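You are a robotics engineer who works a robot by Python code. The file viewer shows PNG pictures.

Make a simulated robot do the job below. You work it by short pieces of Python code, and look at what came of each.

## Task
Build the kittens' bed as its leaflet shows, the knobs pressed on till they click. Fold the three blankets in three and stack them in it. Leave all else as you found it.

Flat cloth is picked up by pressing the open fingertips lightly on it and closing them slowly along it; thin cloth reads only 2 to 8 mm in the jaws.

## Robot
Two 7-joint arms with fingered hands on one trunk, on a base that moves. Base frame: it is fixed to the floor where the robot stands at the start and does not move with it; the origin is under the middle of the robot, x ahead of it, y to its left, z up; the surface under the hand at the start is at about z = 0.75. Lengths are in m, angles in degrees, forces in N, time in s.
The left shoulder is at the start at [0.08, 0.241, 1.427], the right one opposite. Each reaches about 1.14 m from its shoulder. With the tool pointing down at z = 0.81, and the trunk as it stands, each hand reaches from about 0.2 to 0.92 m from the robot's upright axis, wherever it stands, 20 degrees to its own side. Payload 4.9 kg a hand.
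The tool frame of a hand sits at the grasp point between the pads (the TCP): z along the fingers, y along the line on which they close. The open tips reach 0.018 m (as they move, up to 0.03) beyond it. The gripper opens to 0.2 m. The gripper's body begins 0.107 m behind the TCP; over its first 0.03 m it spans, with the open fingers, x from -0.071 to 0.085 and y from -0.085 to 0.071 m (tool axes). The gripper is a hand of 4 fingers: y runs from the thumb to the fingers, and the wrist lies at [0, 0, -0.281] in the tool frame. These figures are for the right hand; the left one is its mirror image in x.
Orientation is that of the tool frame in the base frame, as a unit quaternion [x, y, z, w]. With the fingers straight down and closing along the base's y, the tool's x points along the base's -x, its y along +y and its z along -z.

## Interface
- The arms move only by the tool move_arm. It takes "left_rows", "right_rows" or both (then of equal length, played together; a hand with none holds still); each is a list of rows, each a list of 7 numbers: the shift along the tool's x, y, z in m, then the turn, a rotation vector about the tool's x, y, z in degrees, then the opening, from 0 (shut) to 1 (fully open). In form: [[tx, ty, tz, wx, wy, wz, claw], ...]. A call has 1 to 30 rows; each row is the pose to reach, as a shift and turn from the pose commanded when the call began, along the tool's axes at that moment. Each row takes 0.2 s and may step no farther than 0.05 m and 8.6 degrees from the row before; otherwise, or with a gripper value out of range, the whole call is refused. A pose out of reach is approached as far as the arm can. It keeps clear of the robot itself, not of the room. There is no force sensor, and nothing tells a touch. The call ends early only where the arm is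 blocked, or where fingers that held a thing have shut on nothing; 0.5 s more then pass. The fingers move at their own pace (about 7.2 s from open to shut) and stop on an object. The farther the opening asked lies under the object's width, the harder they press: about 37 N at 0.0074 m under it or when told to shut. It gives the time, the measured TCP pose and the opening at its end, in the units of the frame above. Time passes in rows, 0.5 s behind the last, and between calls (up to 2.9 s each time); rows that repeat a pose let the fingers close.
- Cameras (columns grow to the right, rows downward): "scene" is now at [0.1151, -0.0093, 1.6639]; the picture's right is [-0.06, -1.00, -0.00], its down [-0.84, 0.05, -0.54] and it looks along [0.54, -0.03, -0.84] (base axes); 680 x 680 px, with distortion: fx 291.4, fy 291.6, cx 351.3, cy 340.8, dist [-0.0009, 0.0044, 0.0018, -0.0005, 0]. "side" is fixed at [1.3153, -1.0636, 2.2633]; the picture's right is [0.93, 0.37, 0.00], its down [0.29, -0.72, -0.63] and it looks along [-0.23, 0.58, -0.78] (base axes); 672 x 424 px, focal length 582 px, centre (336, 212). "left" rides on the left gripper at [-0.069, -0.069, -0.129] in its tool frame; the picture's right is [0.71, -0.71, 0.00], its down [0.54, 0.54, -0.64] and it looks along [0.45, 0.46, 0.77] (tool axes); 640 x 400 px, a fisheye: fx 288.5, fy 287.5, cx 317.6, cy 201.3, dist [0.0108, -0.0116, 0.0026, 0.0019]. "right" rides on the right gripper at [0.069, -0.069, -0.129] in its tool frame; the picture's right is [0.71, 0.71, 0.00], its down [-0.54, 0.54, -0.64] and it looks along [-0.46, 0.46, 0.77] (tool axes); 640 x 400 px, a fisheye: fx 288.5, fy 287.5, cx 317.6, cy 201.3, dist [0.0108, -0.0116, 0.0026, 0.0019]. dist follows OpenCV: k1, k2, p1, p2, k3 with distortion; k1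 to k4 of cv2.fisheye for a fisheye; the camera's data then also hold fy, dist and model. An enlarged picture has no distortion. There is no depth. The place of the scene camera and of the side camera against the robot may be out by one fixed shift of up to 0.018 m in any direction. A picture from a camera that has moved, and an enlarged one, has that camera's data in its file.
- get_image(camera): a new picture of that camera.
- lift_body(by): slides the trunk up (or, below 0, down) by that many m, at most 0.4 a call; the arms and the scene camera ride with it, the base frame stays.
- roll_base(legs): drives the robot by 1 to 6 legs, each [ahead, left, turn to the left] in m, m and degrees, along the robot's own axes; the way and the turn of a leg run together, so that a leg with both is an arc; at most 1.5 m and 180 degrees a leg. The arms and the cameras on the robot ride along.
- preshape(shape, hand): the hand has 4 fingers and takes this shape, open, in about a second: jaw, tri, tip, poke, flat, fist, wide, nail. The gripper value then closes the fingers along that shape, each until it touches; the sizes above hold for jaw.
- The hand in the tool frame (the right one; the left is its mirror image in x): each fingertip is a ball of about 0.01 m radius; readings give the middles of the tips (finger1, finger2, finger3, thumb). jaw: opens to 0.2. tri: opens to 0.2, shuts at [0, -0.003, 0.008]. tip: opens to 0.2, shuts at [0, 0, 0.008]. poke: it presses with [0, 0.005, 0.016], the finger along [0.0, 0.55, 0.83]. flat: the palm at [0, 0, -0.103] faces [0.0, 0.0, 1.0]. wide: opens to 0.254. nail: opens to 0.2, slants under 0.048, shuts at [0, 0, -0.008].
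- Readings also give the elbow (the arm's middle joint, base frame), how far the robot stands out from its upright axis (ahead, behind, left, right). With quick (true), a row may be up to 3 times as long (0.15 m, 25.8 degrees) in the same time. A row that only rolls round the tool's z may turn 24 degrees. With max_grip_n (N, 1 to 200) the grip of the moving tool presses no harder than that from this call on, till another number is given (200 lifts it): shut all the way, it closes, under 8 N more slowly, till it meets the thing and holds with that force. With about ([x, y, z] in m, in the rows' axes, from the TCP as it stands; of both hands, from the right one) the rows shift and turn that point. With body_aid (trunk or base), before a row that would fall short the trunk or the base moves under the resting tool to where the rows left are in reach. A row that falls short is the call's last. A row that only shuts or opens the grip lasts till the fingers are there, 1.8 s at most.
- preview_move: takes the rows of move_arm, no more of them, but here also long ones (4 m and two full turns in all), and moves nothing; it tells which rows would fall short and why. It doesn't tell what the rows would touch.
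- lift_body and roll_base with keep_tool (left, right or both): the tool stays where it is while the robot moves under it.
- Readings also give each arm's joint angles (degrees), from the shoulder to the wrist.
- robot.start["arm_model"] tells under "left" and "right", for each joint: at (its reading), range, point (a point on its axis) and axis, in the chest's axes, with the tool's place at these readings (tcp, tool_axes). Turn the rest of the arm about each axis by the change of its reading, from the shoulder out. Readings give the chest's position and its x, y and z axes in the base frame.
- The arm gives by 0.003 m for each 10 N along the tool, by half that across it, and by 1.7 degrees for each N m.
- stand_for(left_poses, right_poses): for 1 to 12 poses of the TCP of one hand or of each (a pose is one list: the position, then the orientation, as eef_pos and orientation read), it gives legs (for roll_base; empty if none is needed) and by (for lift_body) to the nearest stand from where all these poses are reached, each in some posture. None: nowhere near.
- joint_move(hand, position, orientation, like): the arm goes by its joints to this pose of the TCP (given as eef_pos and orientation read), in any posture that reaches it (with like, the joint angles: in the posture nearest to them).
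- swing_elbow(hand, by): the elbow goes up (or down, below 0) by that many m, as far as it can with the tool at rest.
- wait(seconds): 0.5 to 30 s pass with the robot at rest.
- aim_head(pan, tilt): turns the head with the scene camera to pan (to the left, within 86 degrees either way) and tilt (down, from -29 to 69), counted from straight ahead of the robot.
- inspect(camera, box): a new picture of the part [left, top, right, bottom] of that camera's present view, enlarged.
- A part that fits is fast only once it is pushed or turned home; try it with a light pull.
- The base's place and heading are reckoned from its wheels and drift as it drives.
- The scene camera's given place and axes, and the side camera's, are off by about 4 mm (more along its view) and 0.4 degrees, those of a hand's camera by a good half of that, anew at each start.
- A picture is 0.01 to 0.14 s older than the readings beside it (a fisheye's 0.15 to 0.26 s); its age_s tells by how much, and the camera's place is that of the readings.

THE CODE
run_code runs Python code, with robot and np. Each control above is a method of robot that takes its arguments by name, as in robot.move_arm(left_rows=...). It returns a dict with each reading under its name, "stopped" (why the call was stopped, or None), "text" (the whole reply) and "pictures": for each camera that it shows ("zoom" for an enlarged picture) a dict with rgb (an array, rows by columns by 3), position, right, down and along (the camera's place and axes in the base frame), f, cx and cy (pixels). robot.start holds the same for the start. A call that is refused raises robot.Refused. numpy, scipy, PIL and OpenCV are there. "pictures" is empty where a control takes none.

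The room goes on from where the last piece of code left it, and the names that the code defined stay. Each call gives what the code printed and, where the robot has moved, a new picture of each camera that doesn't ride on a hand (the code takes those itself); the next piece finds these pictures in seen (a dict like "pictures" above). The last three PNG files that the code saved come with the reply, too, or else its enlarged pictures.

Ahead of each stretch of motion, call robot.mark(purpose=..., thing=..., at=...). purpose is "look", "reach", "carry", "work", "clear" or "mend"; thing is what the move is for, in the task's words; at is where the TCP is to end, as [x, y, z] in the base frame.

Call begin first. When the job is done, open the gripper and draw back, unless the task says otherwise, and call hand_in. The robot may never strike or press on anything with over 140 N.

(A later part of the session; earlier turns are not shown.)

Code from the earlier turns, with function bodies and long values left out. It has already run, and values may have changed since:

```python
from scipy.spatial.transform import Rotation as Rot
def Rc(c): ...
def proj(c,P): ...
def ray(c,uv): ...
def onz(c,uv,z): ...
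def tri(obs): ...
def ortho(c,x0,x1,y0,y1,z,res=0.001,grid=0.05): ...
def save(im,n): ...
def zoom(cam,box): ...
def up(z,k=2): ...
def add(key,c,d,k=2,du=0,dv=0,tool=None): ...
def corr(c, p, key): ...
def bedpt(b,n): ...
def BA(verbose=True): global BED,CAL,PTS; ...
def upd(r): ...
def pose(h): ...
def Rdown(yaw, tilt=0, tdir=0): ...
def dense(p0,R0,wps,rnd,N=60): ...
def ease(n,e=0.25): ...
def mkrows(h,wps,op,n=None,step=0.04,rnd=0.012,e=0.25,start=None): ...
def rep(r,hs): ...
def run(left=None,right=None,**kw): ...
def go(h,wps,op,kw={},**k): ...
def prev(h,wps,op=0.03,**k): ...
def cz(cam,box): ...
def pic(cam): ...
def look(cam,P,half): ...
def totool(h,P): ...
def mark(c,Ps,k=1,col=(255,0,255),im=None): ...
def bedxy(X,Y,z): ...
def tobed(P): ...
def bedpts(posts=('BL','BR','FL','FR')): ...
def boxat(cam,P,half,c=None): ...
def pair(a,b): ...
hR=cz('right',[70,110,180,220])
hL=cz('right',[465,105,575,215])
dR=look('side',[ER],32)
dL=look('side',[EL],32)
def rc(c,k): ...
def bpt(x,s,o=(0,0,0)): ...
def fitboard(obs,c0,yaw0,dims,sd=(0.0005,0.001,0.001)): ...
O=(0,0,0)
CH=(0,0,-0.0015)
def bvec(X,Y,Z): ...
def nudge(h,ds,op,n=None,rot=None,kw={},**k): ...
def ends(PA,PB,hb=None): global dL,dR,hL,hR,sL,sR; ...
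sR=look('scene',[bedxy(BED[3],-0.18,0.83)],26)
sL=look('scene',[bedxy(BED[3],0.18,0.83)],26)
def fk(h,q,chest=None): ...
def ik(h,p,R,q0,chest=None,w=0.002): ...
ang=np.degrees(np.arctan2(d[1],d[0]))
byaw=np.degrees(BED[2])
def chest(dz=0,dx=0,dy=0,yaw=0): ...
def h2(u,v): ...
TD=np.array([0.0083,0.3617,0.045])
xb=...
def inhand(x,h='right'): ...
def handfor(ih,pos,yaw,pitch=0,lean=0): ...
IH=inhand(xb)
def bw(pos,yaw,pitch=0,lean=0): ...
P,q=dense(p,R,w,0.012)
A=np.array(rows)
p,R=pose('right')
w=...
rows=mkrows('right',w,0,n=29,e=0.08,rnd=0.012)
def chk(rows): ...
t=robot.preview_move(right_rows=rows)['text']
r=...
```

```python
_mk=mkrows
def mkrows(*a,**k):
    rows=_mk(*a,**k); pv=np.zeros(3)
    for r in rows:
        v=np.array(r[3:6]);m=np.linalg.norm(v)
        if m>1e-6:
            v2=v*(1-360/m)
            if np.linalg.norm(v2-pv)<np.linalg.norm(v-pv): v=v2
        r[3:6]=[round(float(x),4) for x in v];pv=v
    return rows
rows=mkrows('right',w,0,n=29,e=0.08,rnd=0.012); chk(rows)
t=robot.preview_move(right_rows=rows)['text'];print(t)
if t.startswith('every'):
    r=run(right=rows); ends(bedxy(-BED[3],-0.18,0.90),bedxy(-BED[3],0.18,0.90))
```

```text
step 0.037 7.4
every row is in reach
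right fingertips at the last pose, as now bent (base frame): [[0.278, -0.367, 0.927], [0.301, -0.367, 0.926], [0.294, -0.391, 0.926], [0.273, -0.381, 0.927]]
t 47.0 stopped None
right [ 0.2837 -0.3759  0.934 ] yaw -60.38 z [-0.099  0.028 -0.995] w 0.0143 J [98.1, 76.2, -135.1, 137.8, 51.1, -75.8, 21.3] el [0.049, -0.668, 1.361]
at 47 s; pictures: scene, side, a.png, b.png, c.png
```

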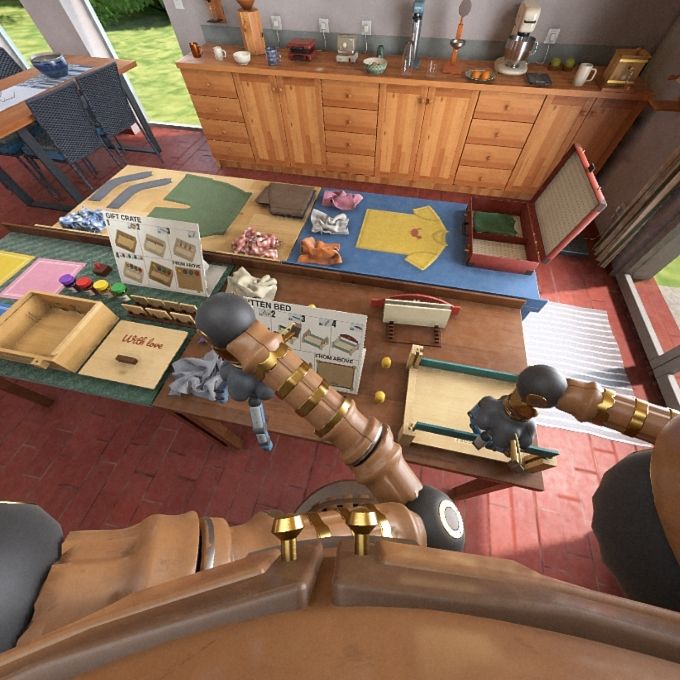

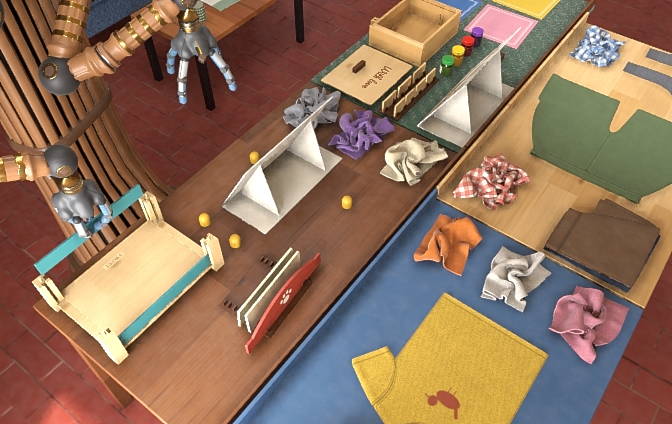

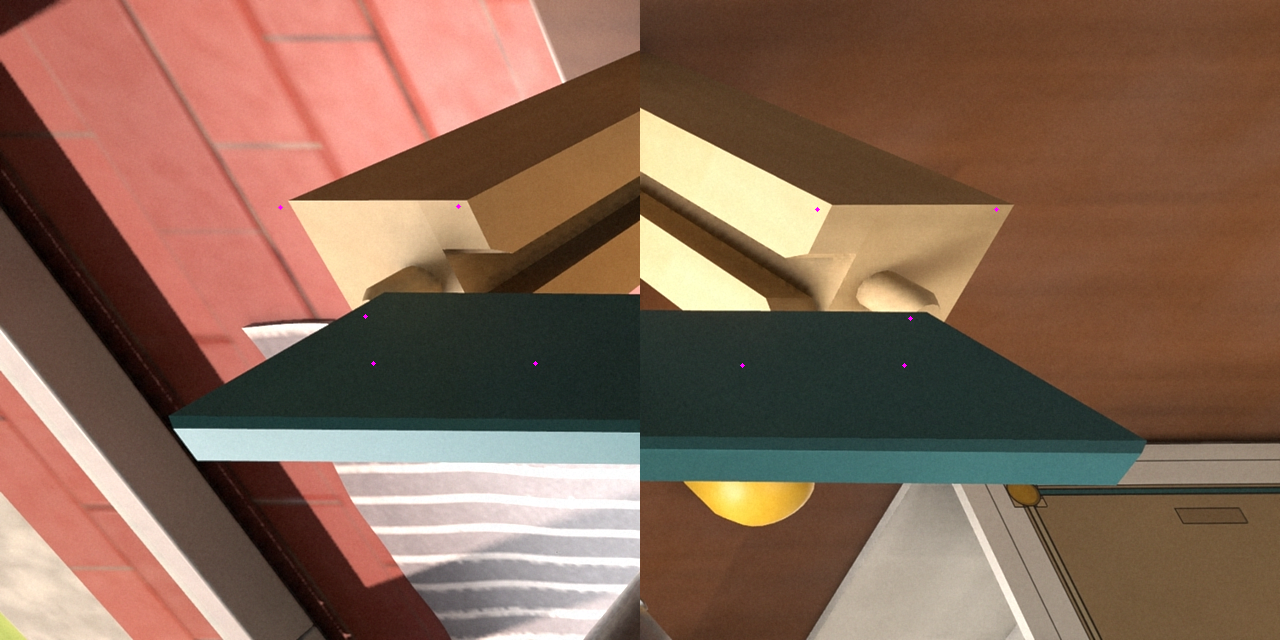

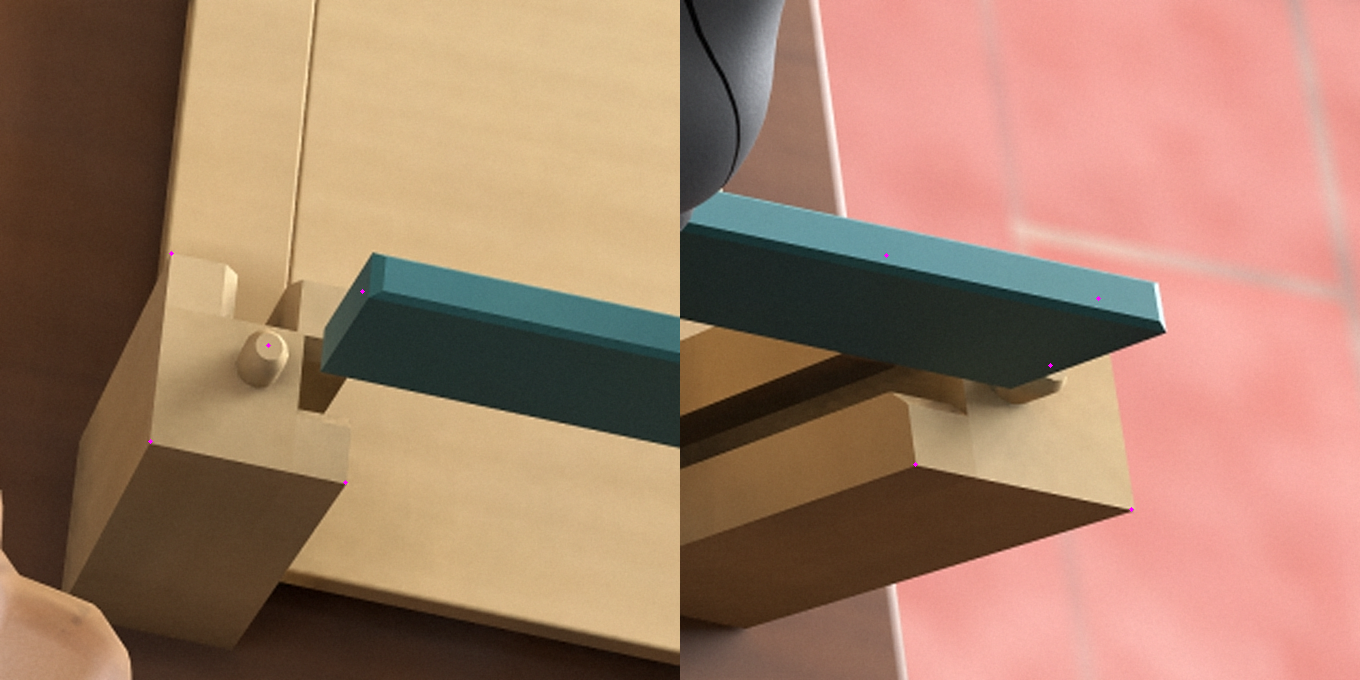

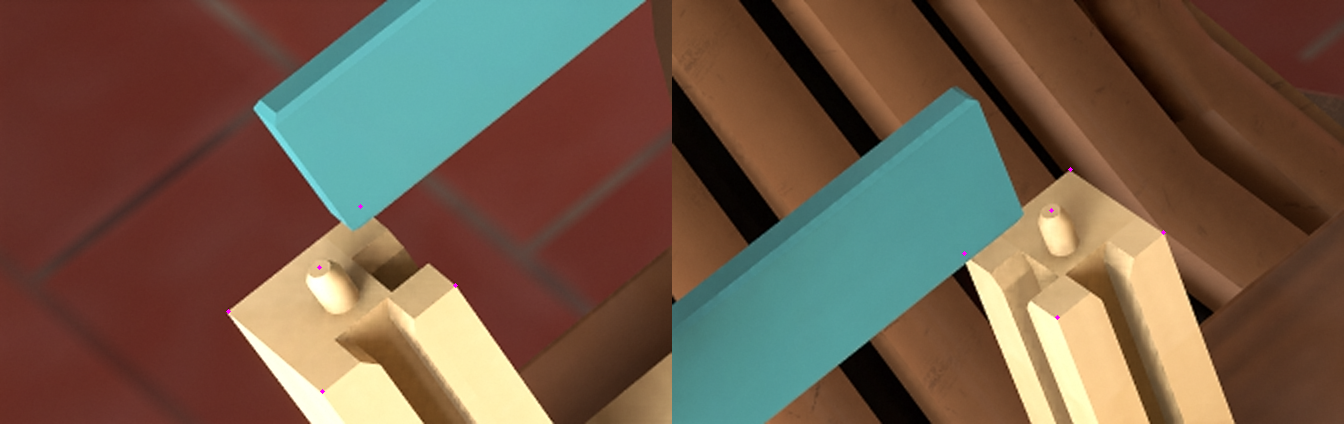

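```python
def adj(c,d):
    c=dict(c); e=np.mean([np.array(uv)-proj(c,bedpt(BED,n))[0] for n,uv in d.items()],0); c['cx']+=e[0];c['cy']+=e[1]; return c
hR_=adj(hR,{'FR_fr':(289,200),'FR_fl':(467,201)}); hL_=adj(hL,{'FL_fr':(192,205),'FL_fl':(374,205)})
sL_=adj(sL,{'FL_fl':(151,442),'FL_fr':(346,483),'FL_bl':(171,254)}); sR_=adj(sR,{'FR_fl':(236,465),'FR_fr':(453,511)})
dR_=adj(dR,{'FR_fr':(228,313),'FR_bl':(454,286)}); dL_=adj(dL,{'FL_fl':(398,171),'FL_bl':(492,233)})
xb=fitboard([(hR_,(384,292),(-1,-1,0),O),(hR_,(169,415),(-1,-1,1),CH),(hL_,(287,312),(-1,1,0),O),(hL_,(506,440),(-1,1,1),CH),(sL_,(321,371),(-1,1,0),O),(sL_,(369,298),(-1,1,1),CH),(sR_,(332,389),(-1,-1,0),O),(sR_,(486,332),(-1,-1,1),CH),(dR_,(354,231),(1,-1,0),O),(dR_,(254,107),(-1,-1,1),CH),(dL_,(351,215),(1,1,0),O)],pose('right')[0]-[0,0,0.04],BED[2],TD)
```

```text
mid bottom [ 0.2867 -0.3774  0.8969] yaw,lean,pitch [-15.51   0.43   0.5 ] dims [0.0084 0.3617 0.0455] res [ 1.6 -0.4  1.2  0.2  1.2 -0.9 -0.1 -0.9  0.9 -0.2  0.8 -0.7  0.5 -0.7
  0.8 -0.  -1.3 -0.6 -1.1 -0.4  1.3  0.5  0.1 -0.   0.5  0.1]
bottom end 1 [[-0.1361  0.1815  0.8985]] top [[-0.1357  0.1811  0.9439]]
bottom end -1 [[-0.1377 -0.1801  0.8953]] top [[-0.1373 -0.1805  0.9407]]
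at 47 s; pictures: none, as the robot has not moved
```

```python
robot.mark(purpose='work',thing='second teal rail',at=bedxy(-BED[3]-0.002,0,0.815).tolist())
r=nudge('right',[bvec(0.0018,-0.0006,-0.008),bvec(0.0018,-0.0006,-0.033)],0,n=8,rot=[0,0,0.25])
sR=look('scene',[bedxy(-BED[3],-0.18,0.89)],20); sL=look('scene',[bedxy(-BED[3],0.18,0.89)],20)
save(pair(mark(sL,bedpts()),mark(sR,bedpts())),'b.png')
```

```text
t 48.8 stopped None
right [ 0.285  -0.3772  0.9014] yaw -60.32 z [-0.099  0.028 -0.995] w 0.0143 J [97.7, 73.9, -137.6, 133.9, 48.6, -73.8, 20.3] el [0.051, -0.662, 1.343]
at 49 s; pictures: scene, side, b.png
```

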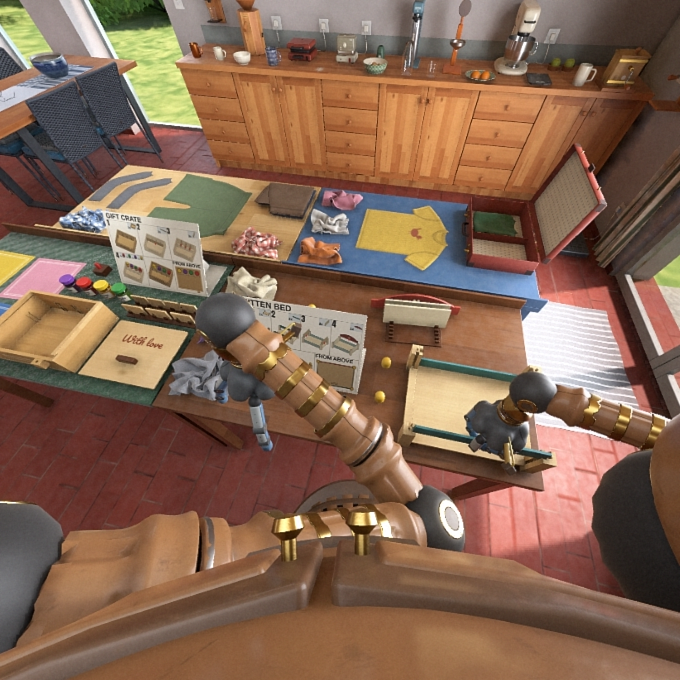

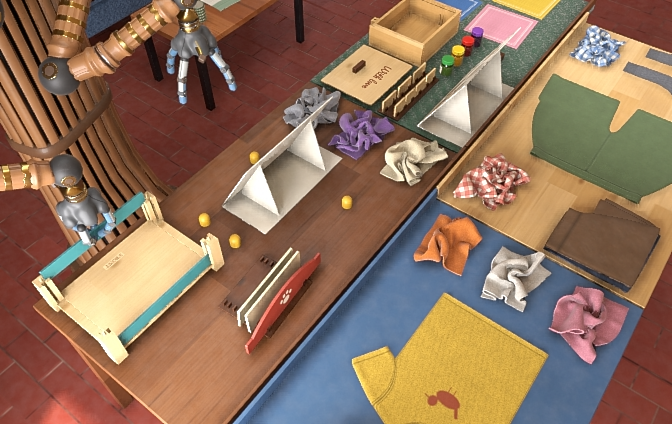

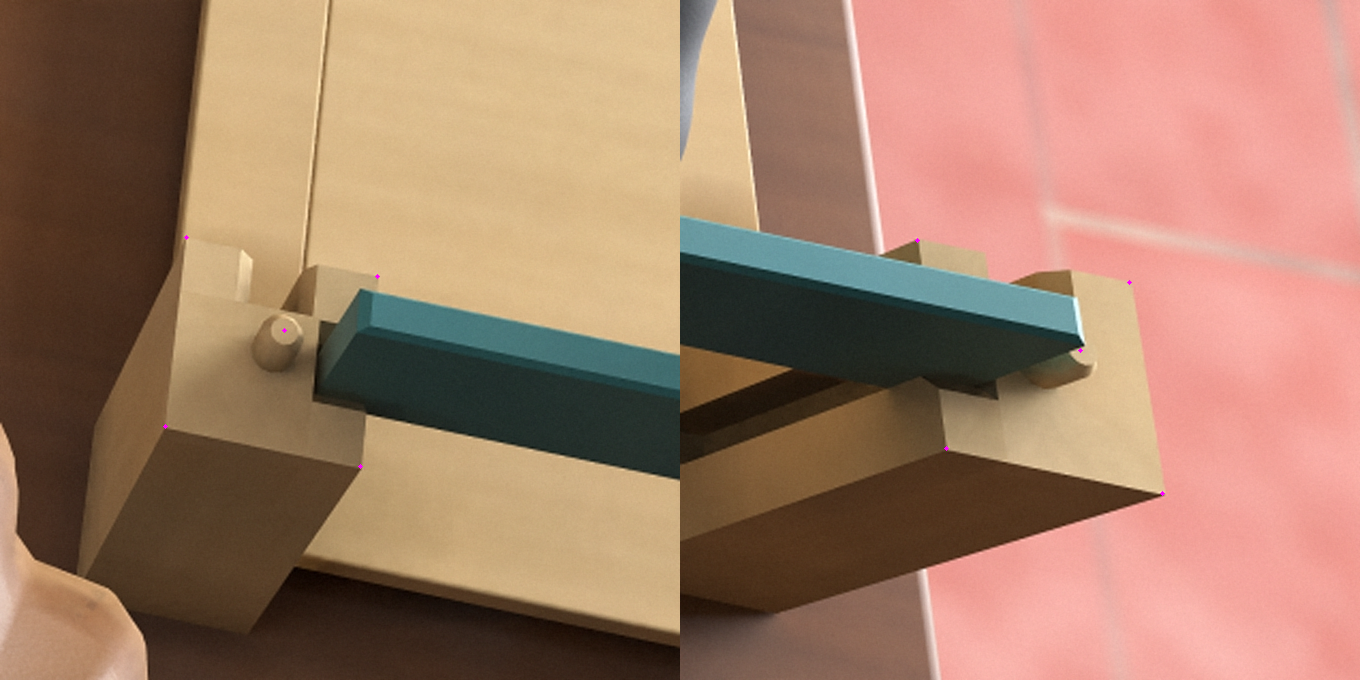

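```python
p,R=pose('right')
rows=mkrows('right',[(p+bvec(0,0,-0.0855),Rot.from_rotvec(bvec(-0.4,0,0),degrees=True)*R)],0,n=10)
t=robot.preview_move(right_rows=rows)['text'];print(t)
if t.startswith('every'):
    r=run(right=rows); r=run(right=[[0,0,0,0,0,0,0.03/0.2]])
sR=look('scene',[bedxy(-BED[3],-0.18,0.83)],26); sL=look('scene',[bedxy(-BED[3],0.18,0.83)],26)
save(pair(mark(sL,bedpts()),mark(sR,bedpts())),'b.png')
z=cz('side',[200,240,345,360]); save(mark(z,[PTS[k] for k in PTS],2),'c.png')
z2=look('scene',[PTS['C1L'],PTS['C1R'],PTS['T2L'],PTS['T2R']],52); save(mark(z2,[PTS[k] for k in PTS],2)[250:1100],'a.png')
```

```text
every row is in reach
right fingertips at the last pose, as now bent (base frame): [[0.28, -0.369, 0.809], [0.303, -0.369, 0.808], [0.296, -0.393, 0.808], [0.275, -0.383, 0.809]]
t 51.1 stopped None
right [ 0.285  -0.377   0.8164] yaw -60.31 z [-0.104  0.019 -0.994] w 0.0143 J [96.4, 67.7, -143.0, 123.3, 43.1, -68.9, 18.6] el [0.06, -0.643, 1.296]
t 52.6 stopped None
right [ 0.2851 -0.377   0.8162] yaw -60.38 z [-0.102  0.02  -0.995] w 0.0319 J [96.4, 67.8, -143.0, 123.3, 43.1, -68.8, 18.6] el [0.06, -0.643, 1.296]
at 53 s; pictures: scene, side, b.png, c.png, a.png
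```

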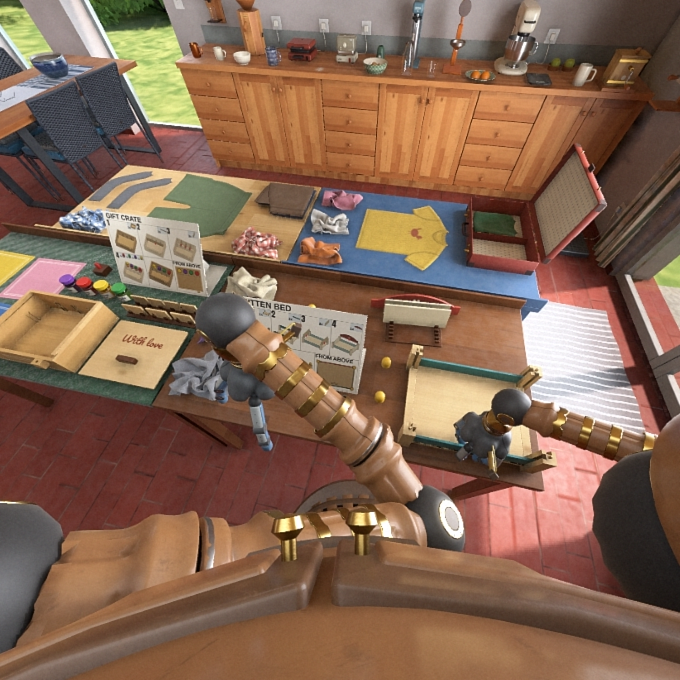

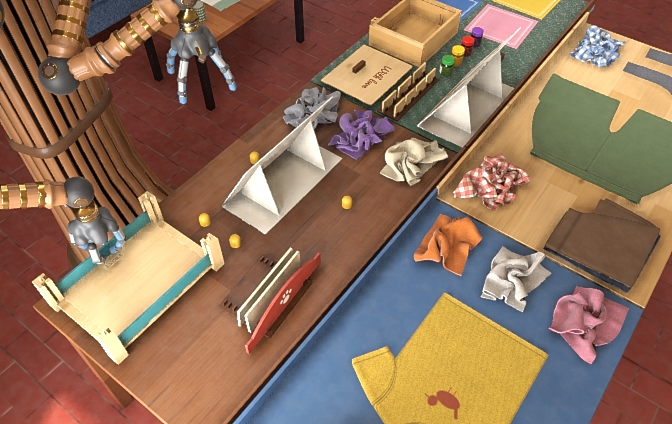

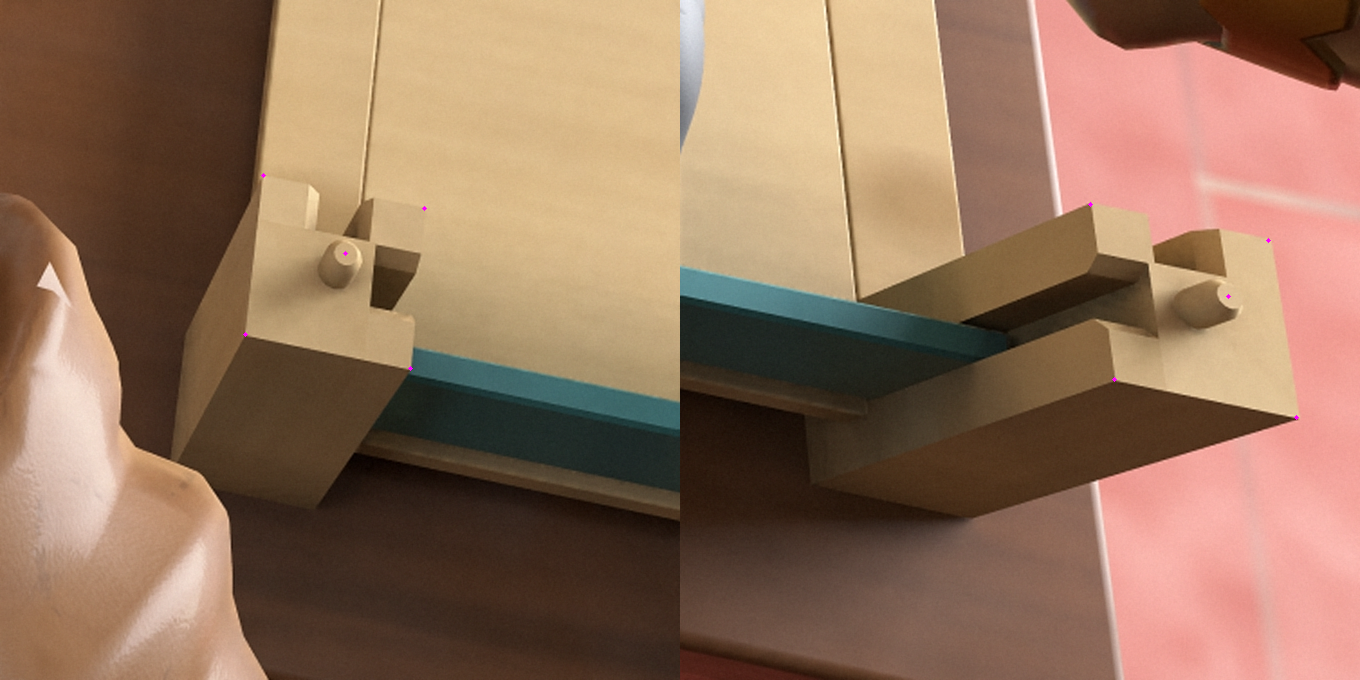

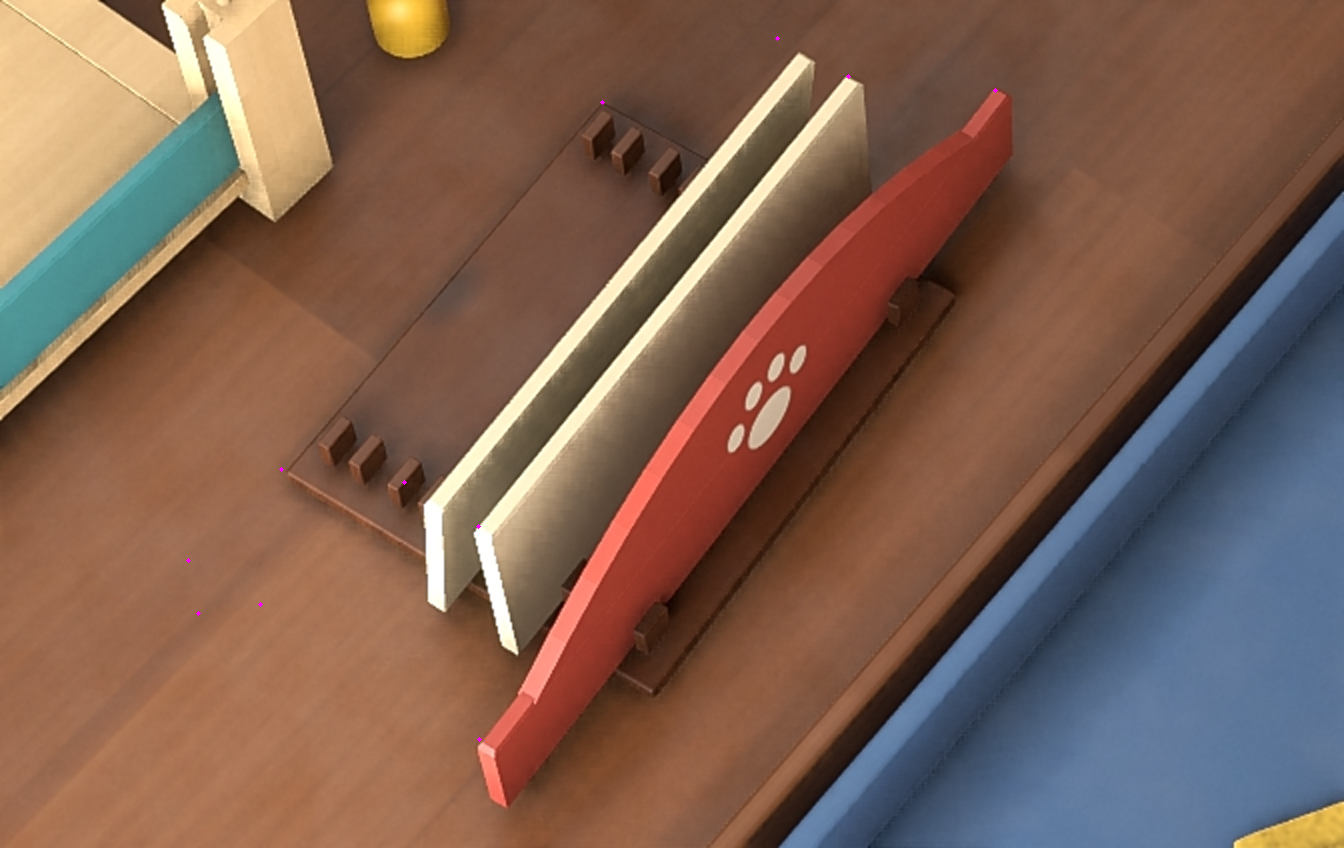

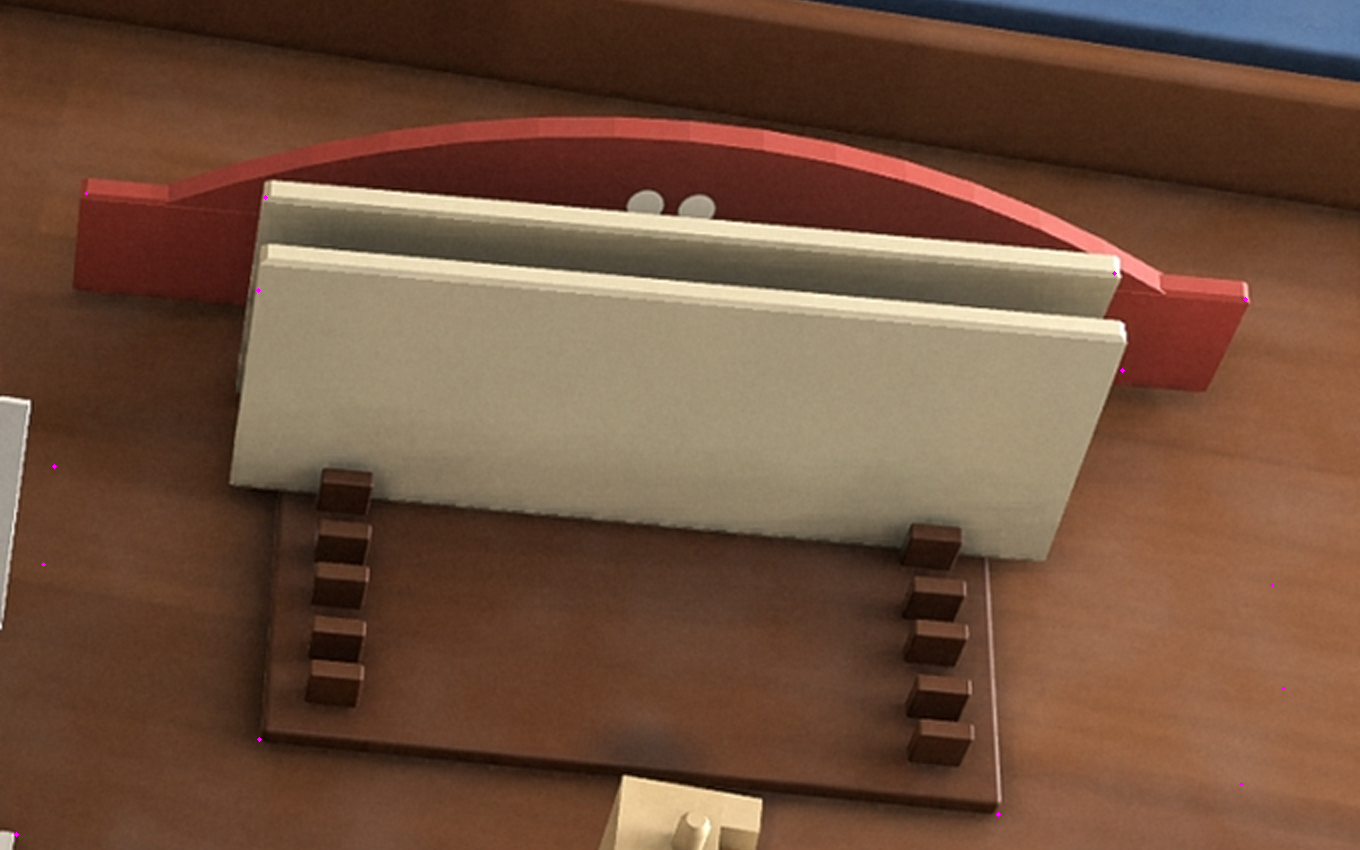

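```python
def s2(u,v): return h2(u,v+250)
NP={}
for k,(a,b) in dict(C1L=((264,252),(806,57)),C1R=((1122,329),(433,505)),C2L=((268,188),(855,80)),C2R=((1117,264),(484,532)),RL=((88,187),(1003,93)),RR=((1246,289),(487,746)),rackFR=((999,803),(288,475))).items():
    P,e=tri([(z2,s2(*a)),(z,h2(*b))]); NP[k]=P; print(k,P,e,(P-PTS[k]).round(4))
Rm=(NP['RL']+NP['RR'])/2; d=NP['RL']-NP['RR']; ang=np.degrees(np.arctan2(d[1],d[0])); nr=np.array([np.sin(np.radians(ang)),-np.cos(np.radians(ang)),0]); tl=np.array([-nr[1],nr[0],0]); print(ang)
def onplane(c,uv,p0,n):
    o,d=ray(c,uv); return o+d*((p0-o)@n)/(d@n)
for uv in[(500,130),(600,125),(690,129),(780,141)]:
    P=onplane(z2,s2(*uv),Rm,nr); print(P.round(4),((P-Rm)@tl).round(3))
C1c=(NP['C1L']+NP['C1R'])/2;C2c=(NP['C2L']+NP['C2R'])/2; print(C1c,C2c,(C2c-C1c)@nr,(Rm-C2c)@nr,(Rm-C1c)@tl,(Rm-C2c)@tl)
```

```text
C1L [ 0.825  -0.187   0.8491] [0.0, 0.0] [ 0.015  -0.0038 -0.0009]
C1R [ 0.7799 -0.4326  0.8501] [0.0003, 0.0003] [ 0.0152 -0.0041 -0.0005]
C2L [ 0.8489 -0.1908  0.85  ] [0.0002, 0.0002] [ 0.0035 -0.0011  0.0002]
C2R [ 0.8036 -0.4365  0.8509] [0.0, 0.0] [ 0.0033 -0.0017  0.0001]
RL [ 0.8944 -0.1437  0.8016] [0.0006, 0.0006] [ 0.0036 -0.0004 -0.0006]
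RR [ 0.8295 -0.4968  0.8033] [0.0002, 0.0002] [ 0.004  -0.0014 -0.0003]
rackFR [ 0.6801 -0.3988  0.7523] [0.0001, 0.0001] [ 0.004  -0.0014 -0.0004]
79.58524123619088
[ 0.872  -0.2653  0.8445] 0.056
[ 0.8668 -0.294   0.8507] 0.027
[ 0.862  -0.3202  0.8524] 0.0
[ 0.857  -0.347   0.8507] -0.027
[ 0.80245 -0.3098   0.8496 ] [ 0.82625 -0.31365  0.85045] 0.024103867646118195 0.03630493877876692 0.00047812793346544623 -3.7686469603553267e-05
at 53 s; pictures: none, as the robot has not moved
```

```python
RG=Rdown(ang-135)
g=C1c-0.0125*nr; g[2]=0.8475
robot.mark(purpose='reach',thing='cream end board',at=g.tolist())
p,R=pose('right')
pre=C1c-0.0065*nr; pre[2]=0.880
rows=mkrows('right',[(p+[0,0,0.05],R),([0.42,-0.37,0.93],RG),([0.74,-0.32,0.93],RG),(pre+[0,0,0.03],RG),(pre,RG)],0.028,n=20,rnd=0.015,e=0.2)
r0=mkrows('right',[(pre-[0,0,0.022],RG),(g,RG)],0.028,n=7,rnd=0.003,e=0.2,start=(pre,RG))
def cat(h,*parts):
    # parts: (rows, start pose); re-express all from the present pose
    p0,R0=pose(h);out=[];pv=np.zeros(3)
    for rows,st in parts:
        ps,Rs=st or (p0,R0)
        for r in rows:
            P=ps+Rs.apply(r[:3]);Q=Rs*Rot.from_rotvec(r[3:6],degrees=True);v=(R0.inv()*Q).as_rotvec(degrees=True);m=np.linalg.norm(v)
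            if m>1e-6 and np.linalg.norm(v*(1-360/m)-pv)<np.linalg.norm(v-pv): v=v*(1-360/m)
            pv=v;out.append([round(float(x),5) for x in(*R0.inv().apply(P-p0),*v,r[6])])
    return out
rows=cat('right',(rows,None),(r0,(pre,RG)));chk(rows)
t=robot.preview_move(right_rows=rows)['text'];print(t)
if t.startswith('every'):
    r=run(right=rows);print(r['right_fingertips'])
    c=pic('right'); save(mark(c,list(NP.values()),2),'a.png')
    z=cz('side',[200,230,345,360]); save(mark(z,list(NP.values()),2),'c.png')
```

```text
step 0.038 2.0
every row is in reach
right fingertips at the last pose, as now bent (base frame): [[0.777, -0.289, 0.84], [0.813, -0.294, 0.84], [0.805, -0.33, 0.84], [0.77, -0.323, 0.84]]
t 58.5 stopped None
right [ 0.7904 -0.3087  0.8484] yaw -55.54 z [-0.    -0.004 -1.   ] w 0.0277 J [35.5, 64.0, -99.3, 56.5, 71.7, -68.6, -7.8] el [0.428, -0.44, 1.295]
[[0.0242, -0.0005, 0.0074], [-0.0004, 0.0233, 0.0096], [-0.0245, -0.0006, 0.0073], [0.0005, -0.0244, 0.0082]]
at 59 s; pictures: scene, side, a.png, c.png
```

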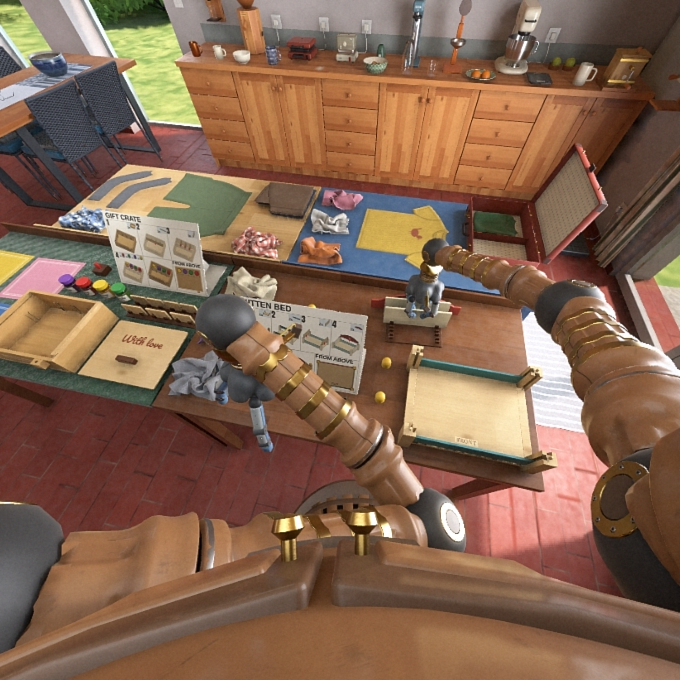

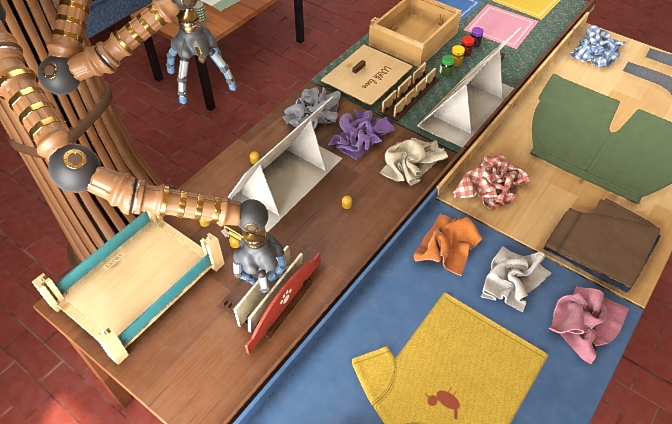

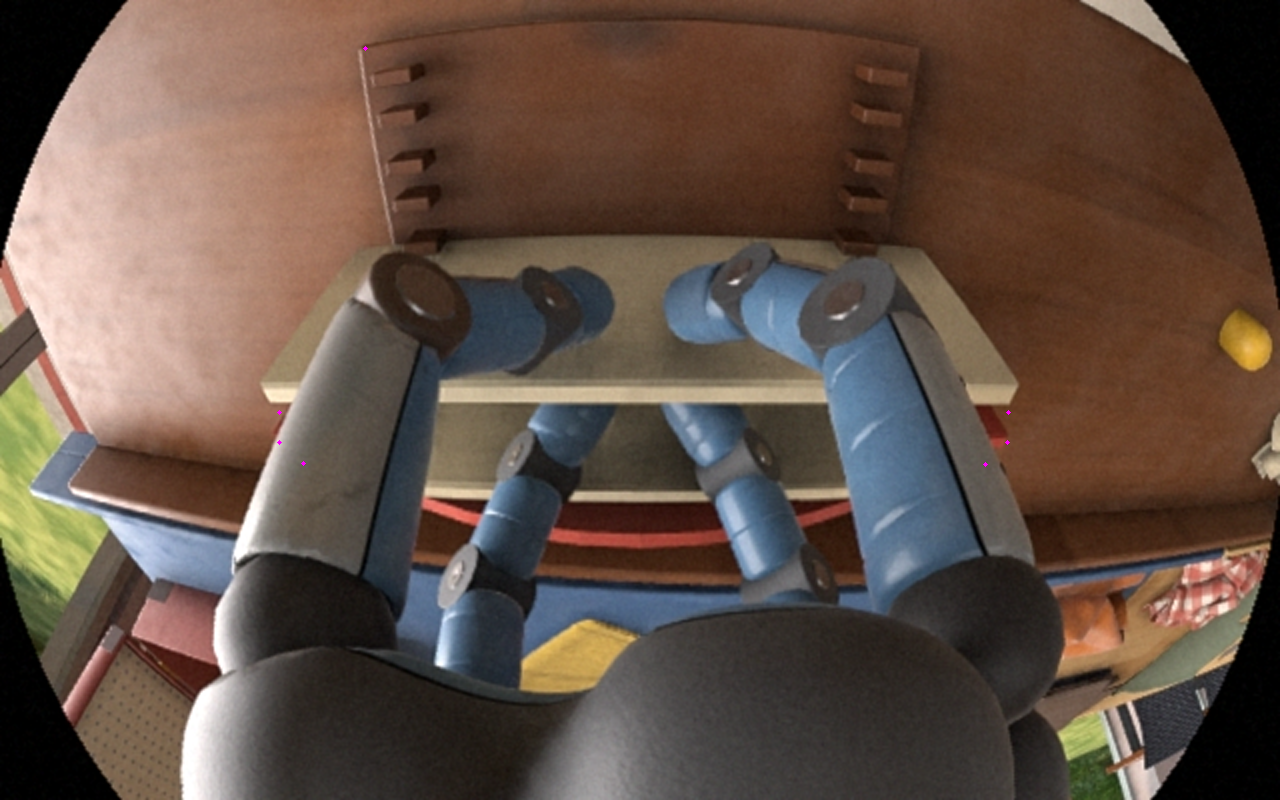

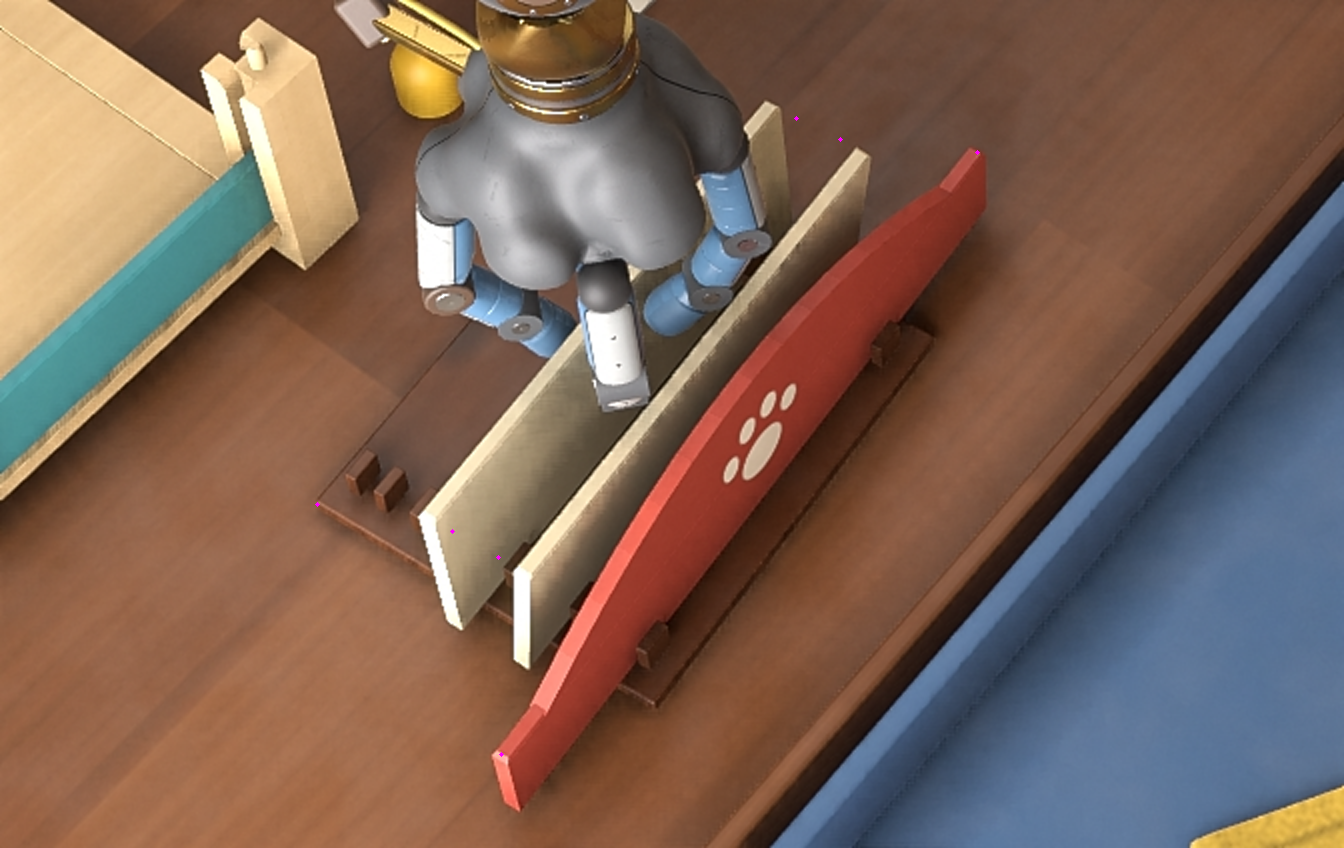

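```python
r=run(right=[[0,0,0,0,0,0,0]],max_grip_n=14); print(r['right_fingertips'])
robot.mark(purpose='carry',thing='cream end board',at=bedxy(0,BED[4],0.868).tolist())
r=nudge('right',[0,0,0.035],0,n=4)
p,R=pose('right')
c=pic('right'); save(mark(c,list(NP.values()),2),'a.png')
z=cz('side',[200,220,345,350]); save(mark(z,list(NP.values()),2),'c.png')
z2=look('scene',[p],52); save(mark(z2,list(NP.values()),2)[250:1100],'b.png')
```

```text
t 60.5 stopped None
right [ 0.7907 -0.3092  0.8477] yaw -55.54 z [-0.    -0.004 -1.   ] w 0.0154 J [35.5, 64.0, -99.3, 56.3, 71.8, -68.6, -7.9] el [0.4279, -0.439, 1.294]
[[0.0132, -0.0031, 0.0052], [-0.0022, 0.0143, 0.0071], [-0.0139, 0.0025, 0.0068], [0.0006, -0.0149, 0.0069]]
t 61.8 stopped None
right [ 0.7905 -0.3089  0.8833] yaw -55.54 z [-0.    -0.004 -1.   ] w 0.0151 J [37.7, 65.9, -98.4, 61.6, 71.4, -71.8, -5.7] el [0.426, -0.457, 1.309]
at 62 s; pictures: scene, side, a.png, c.png, b.png
```

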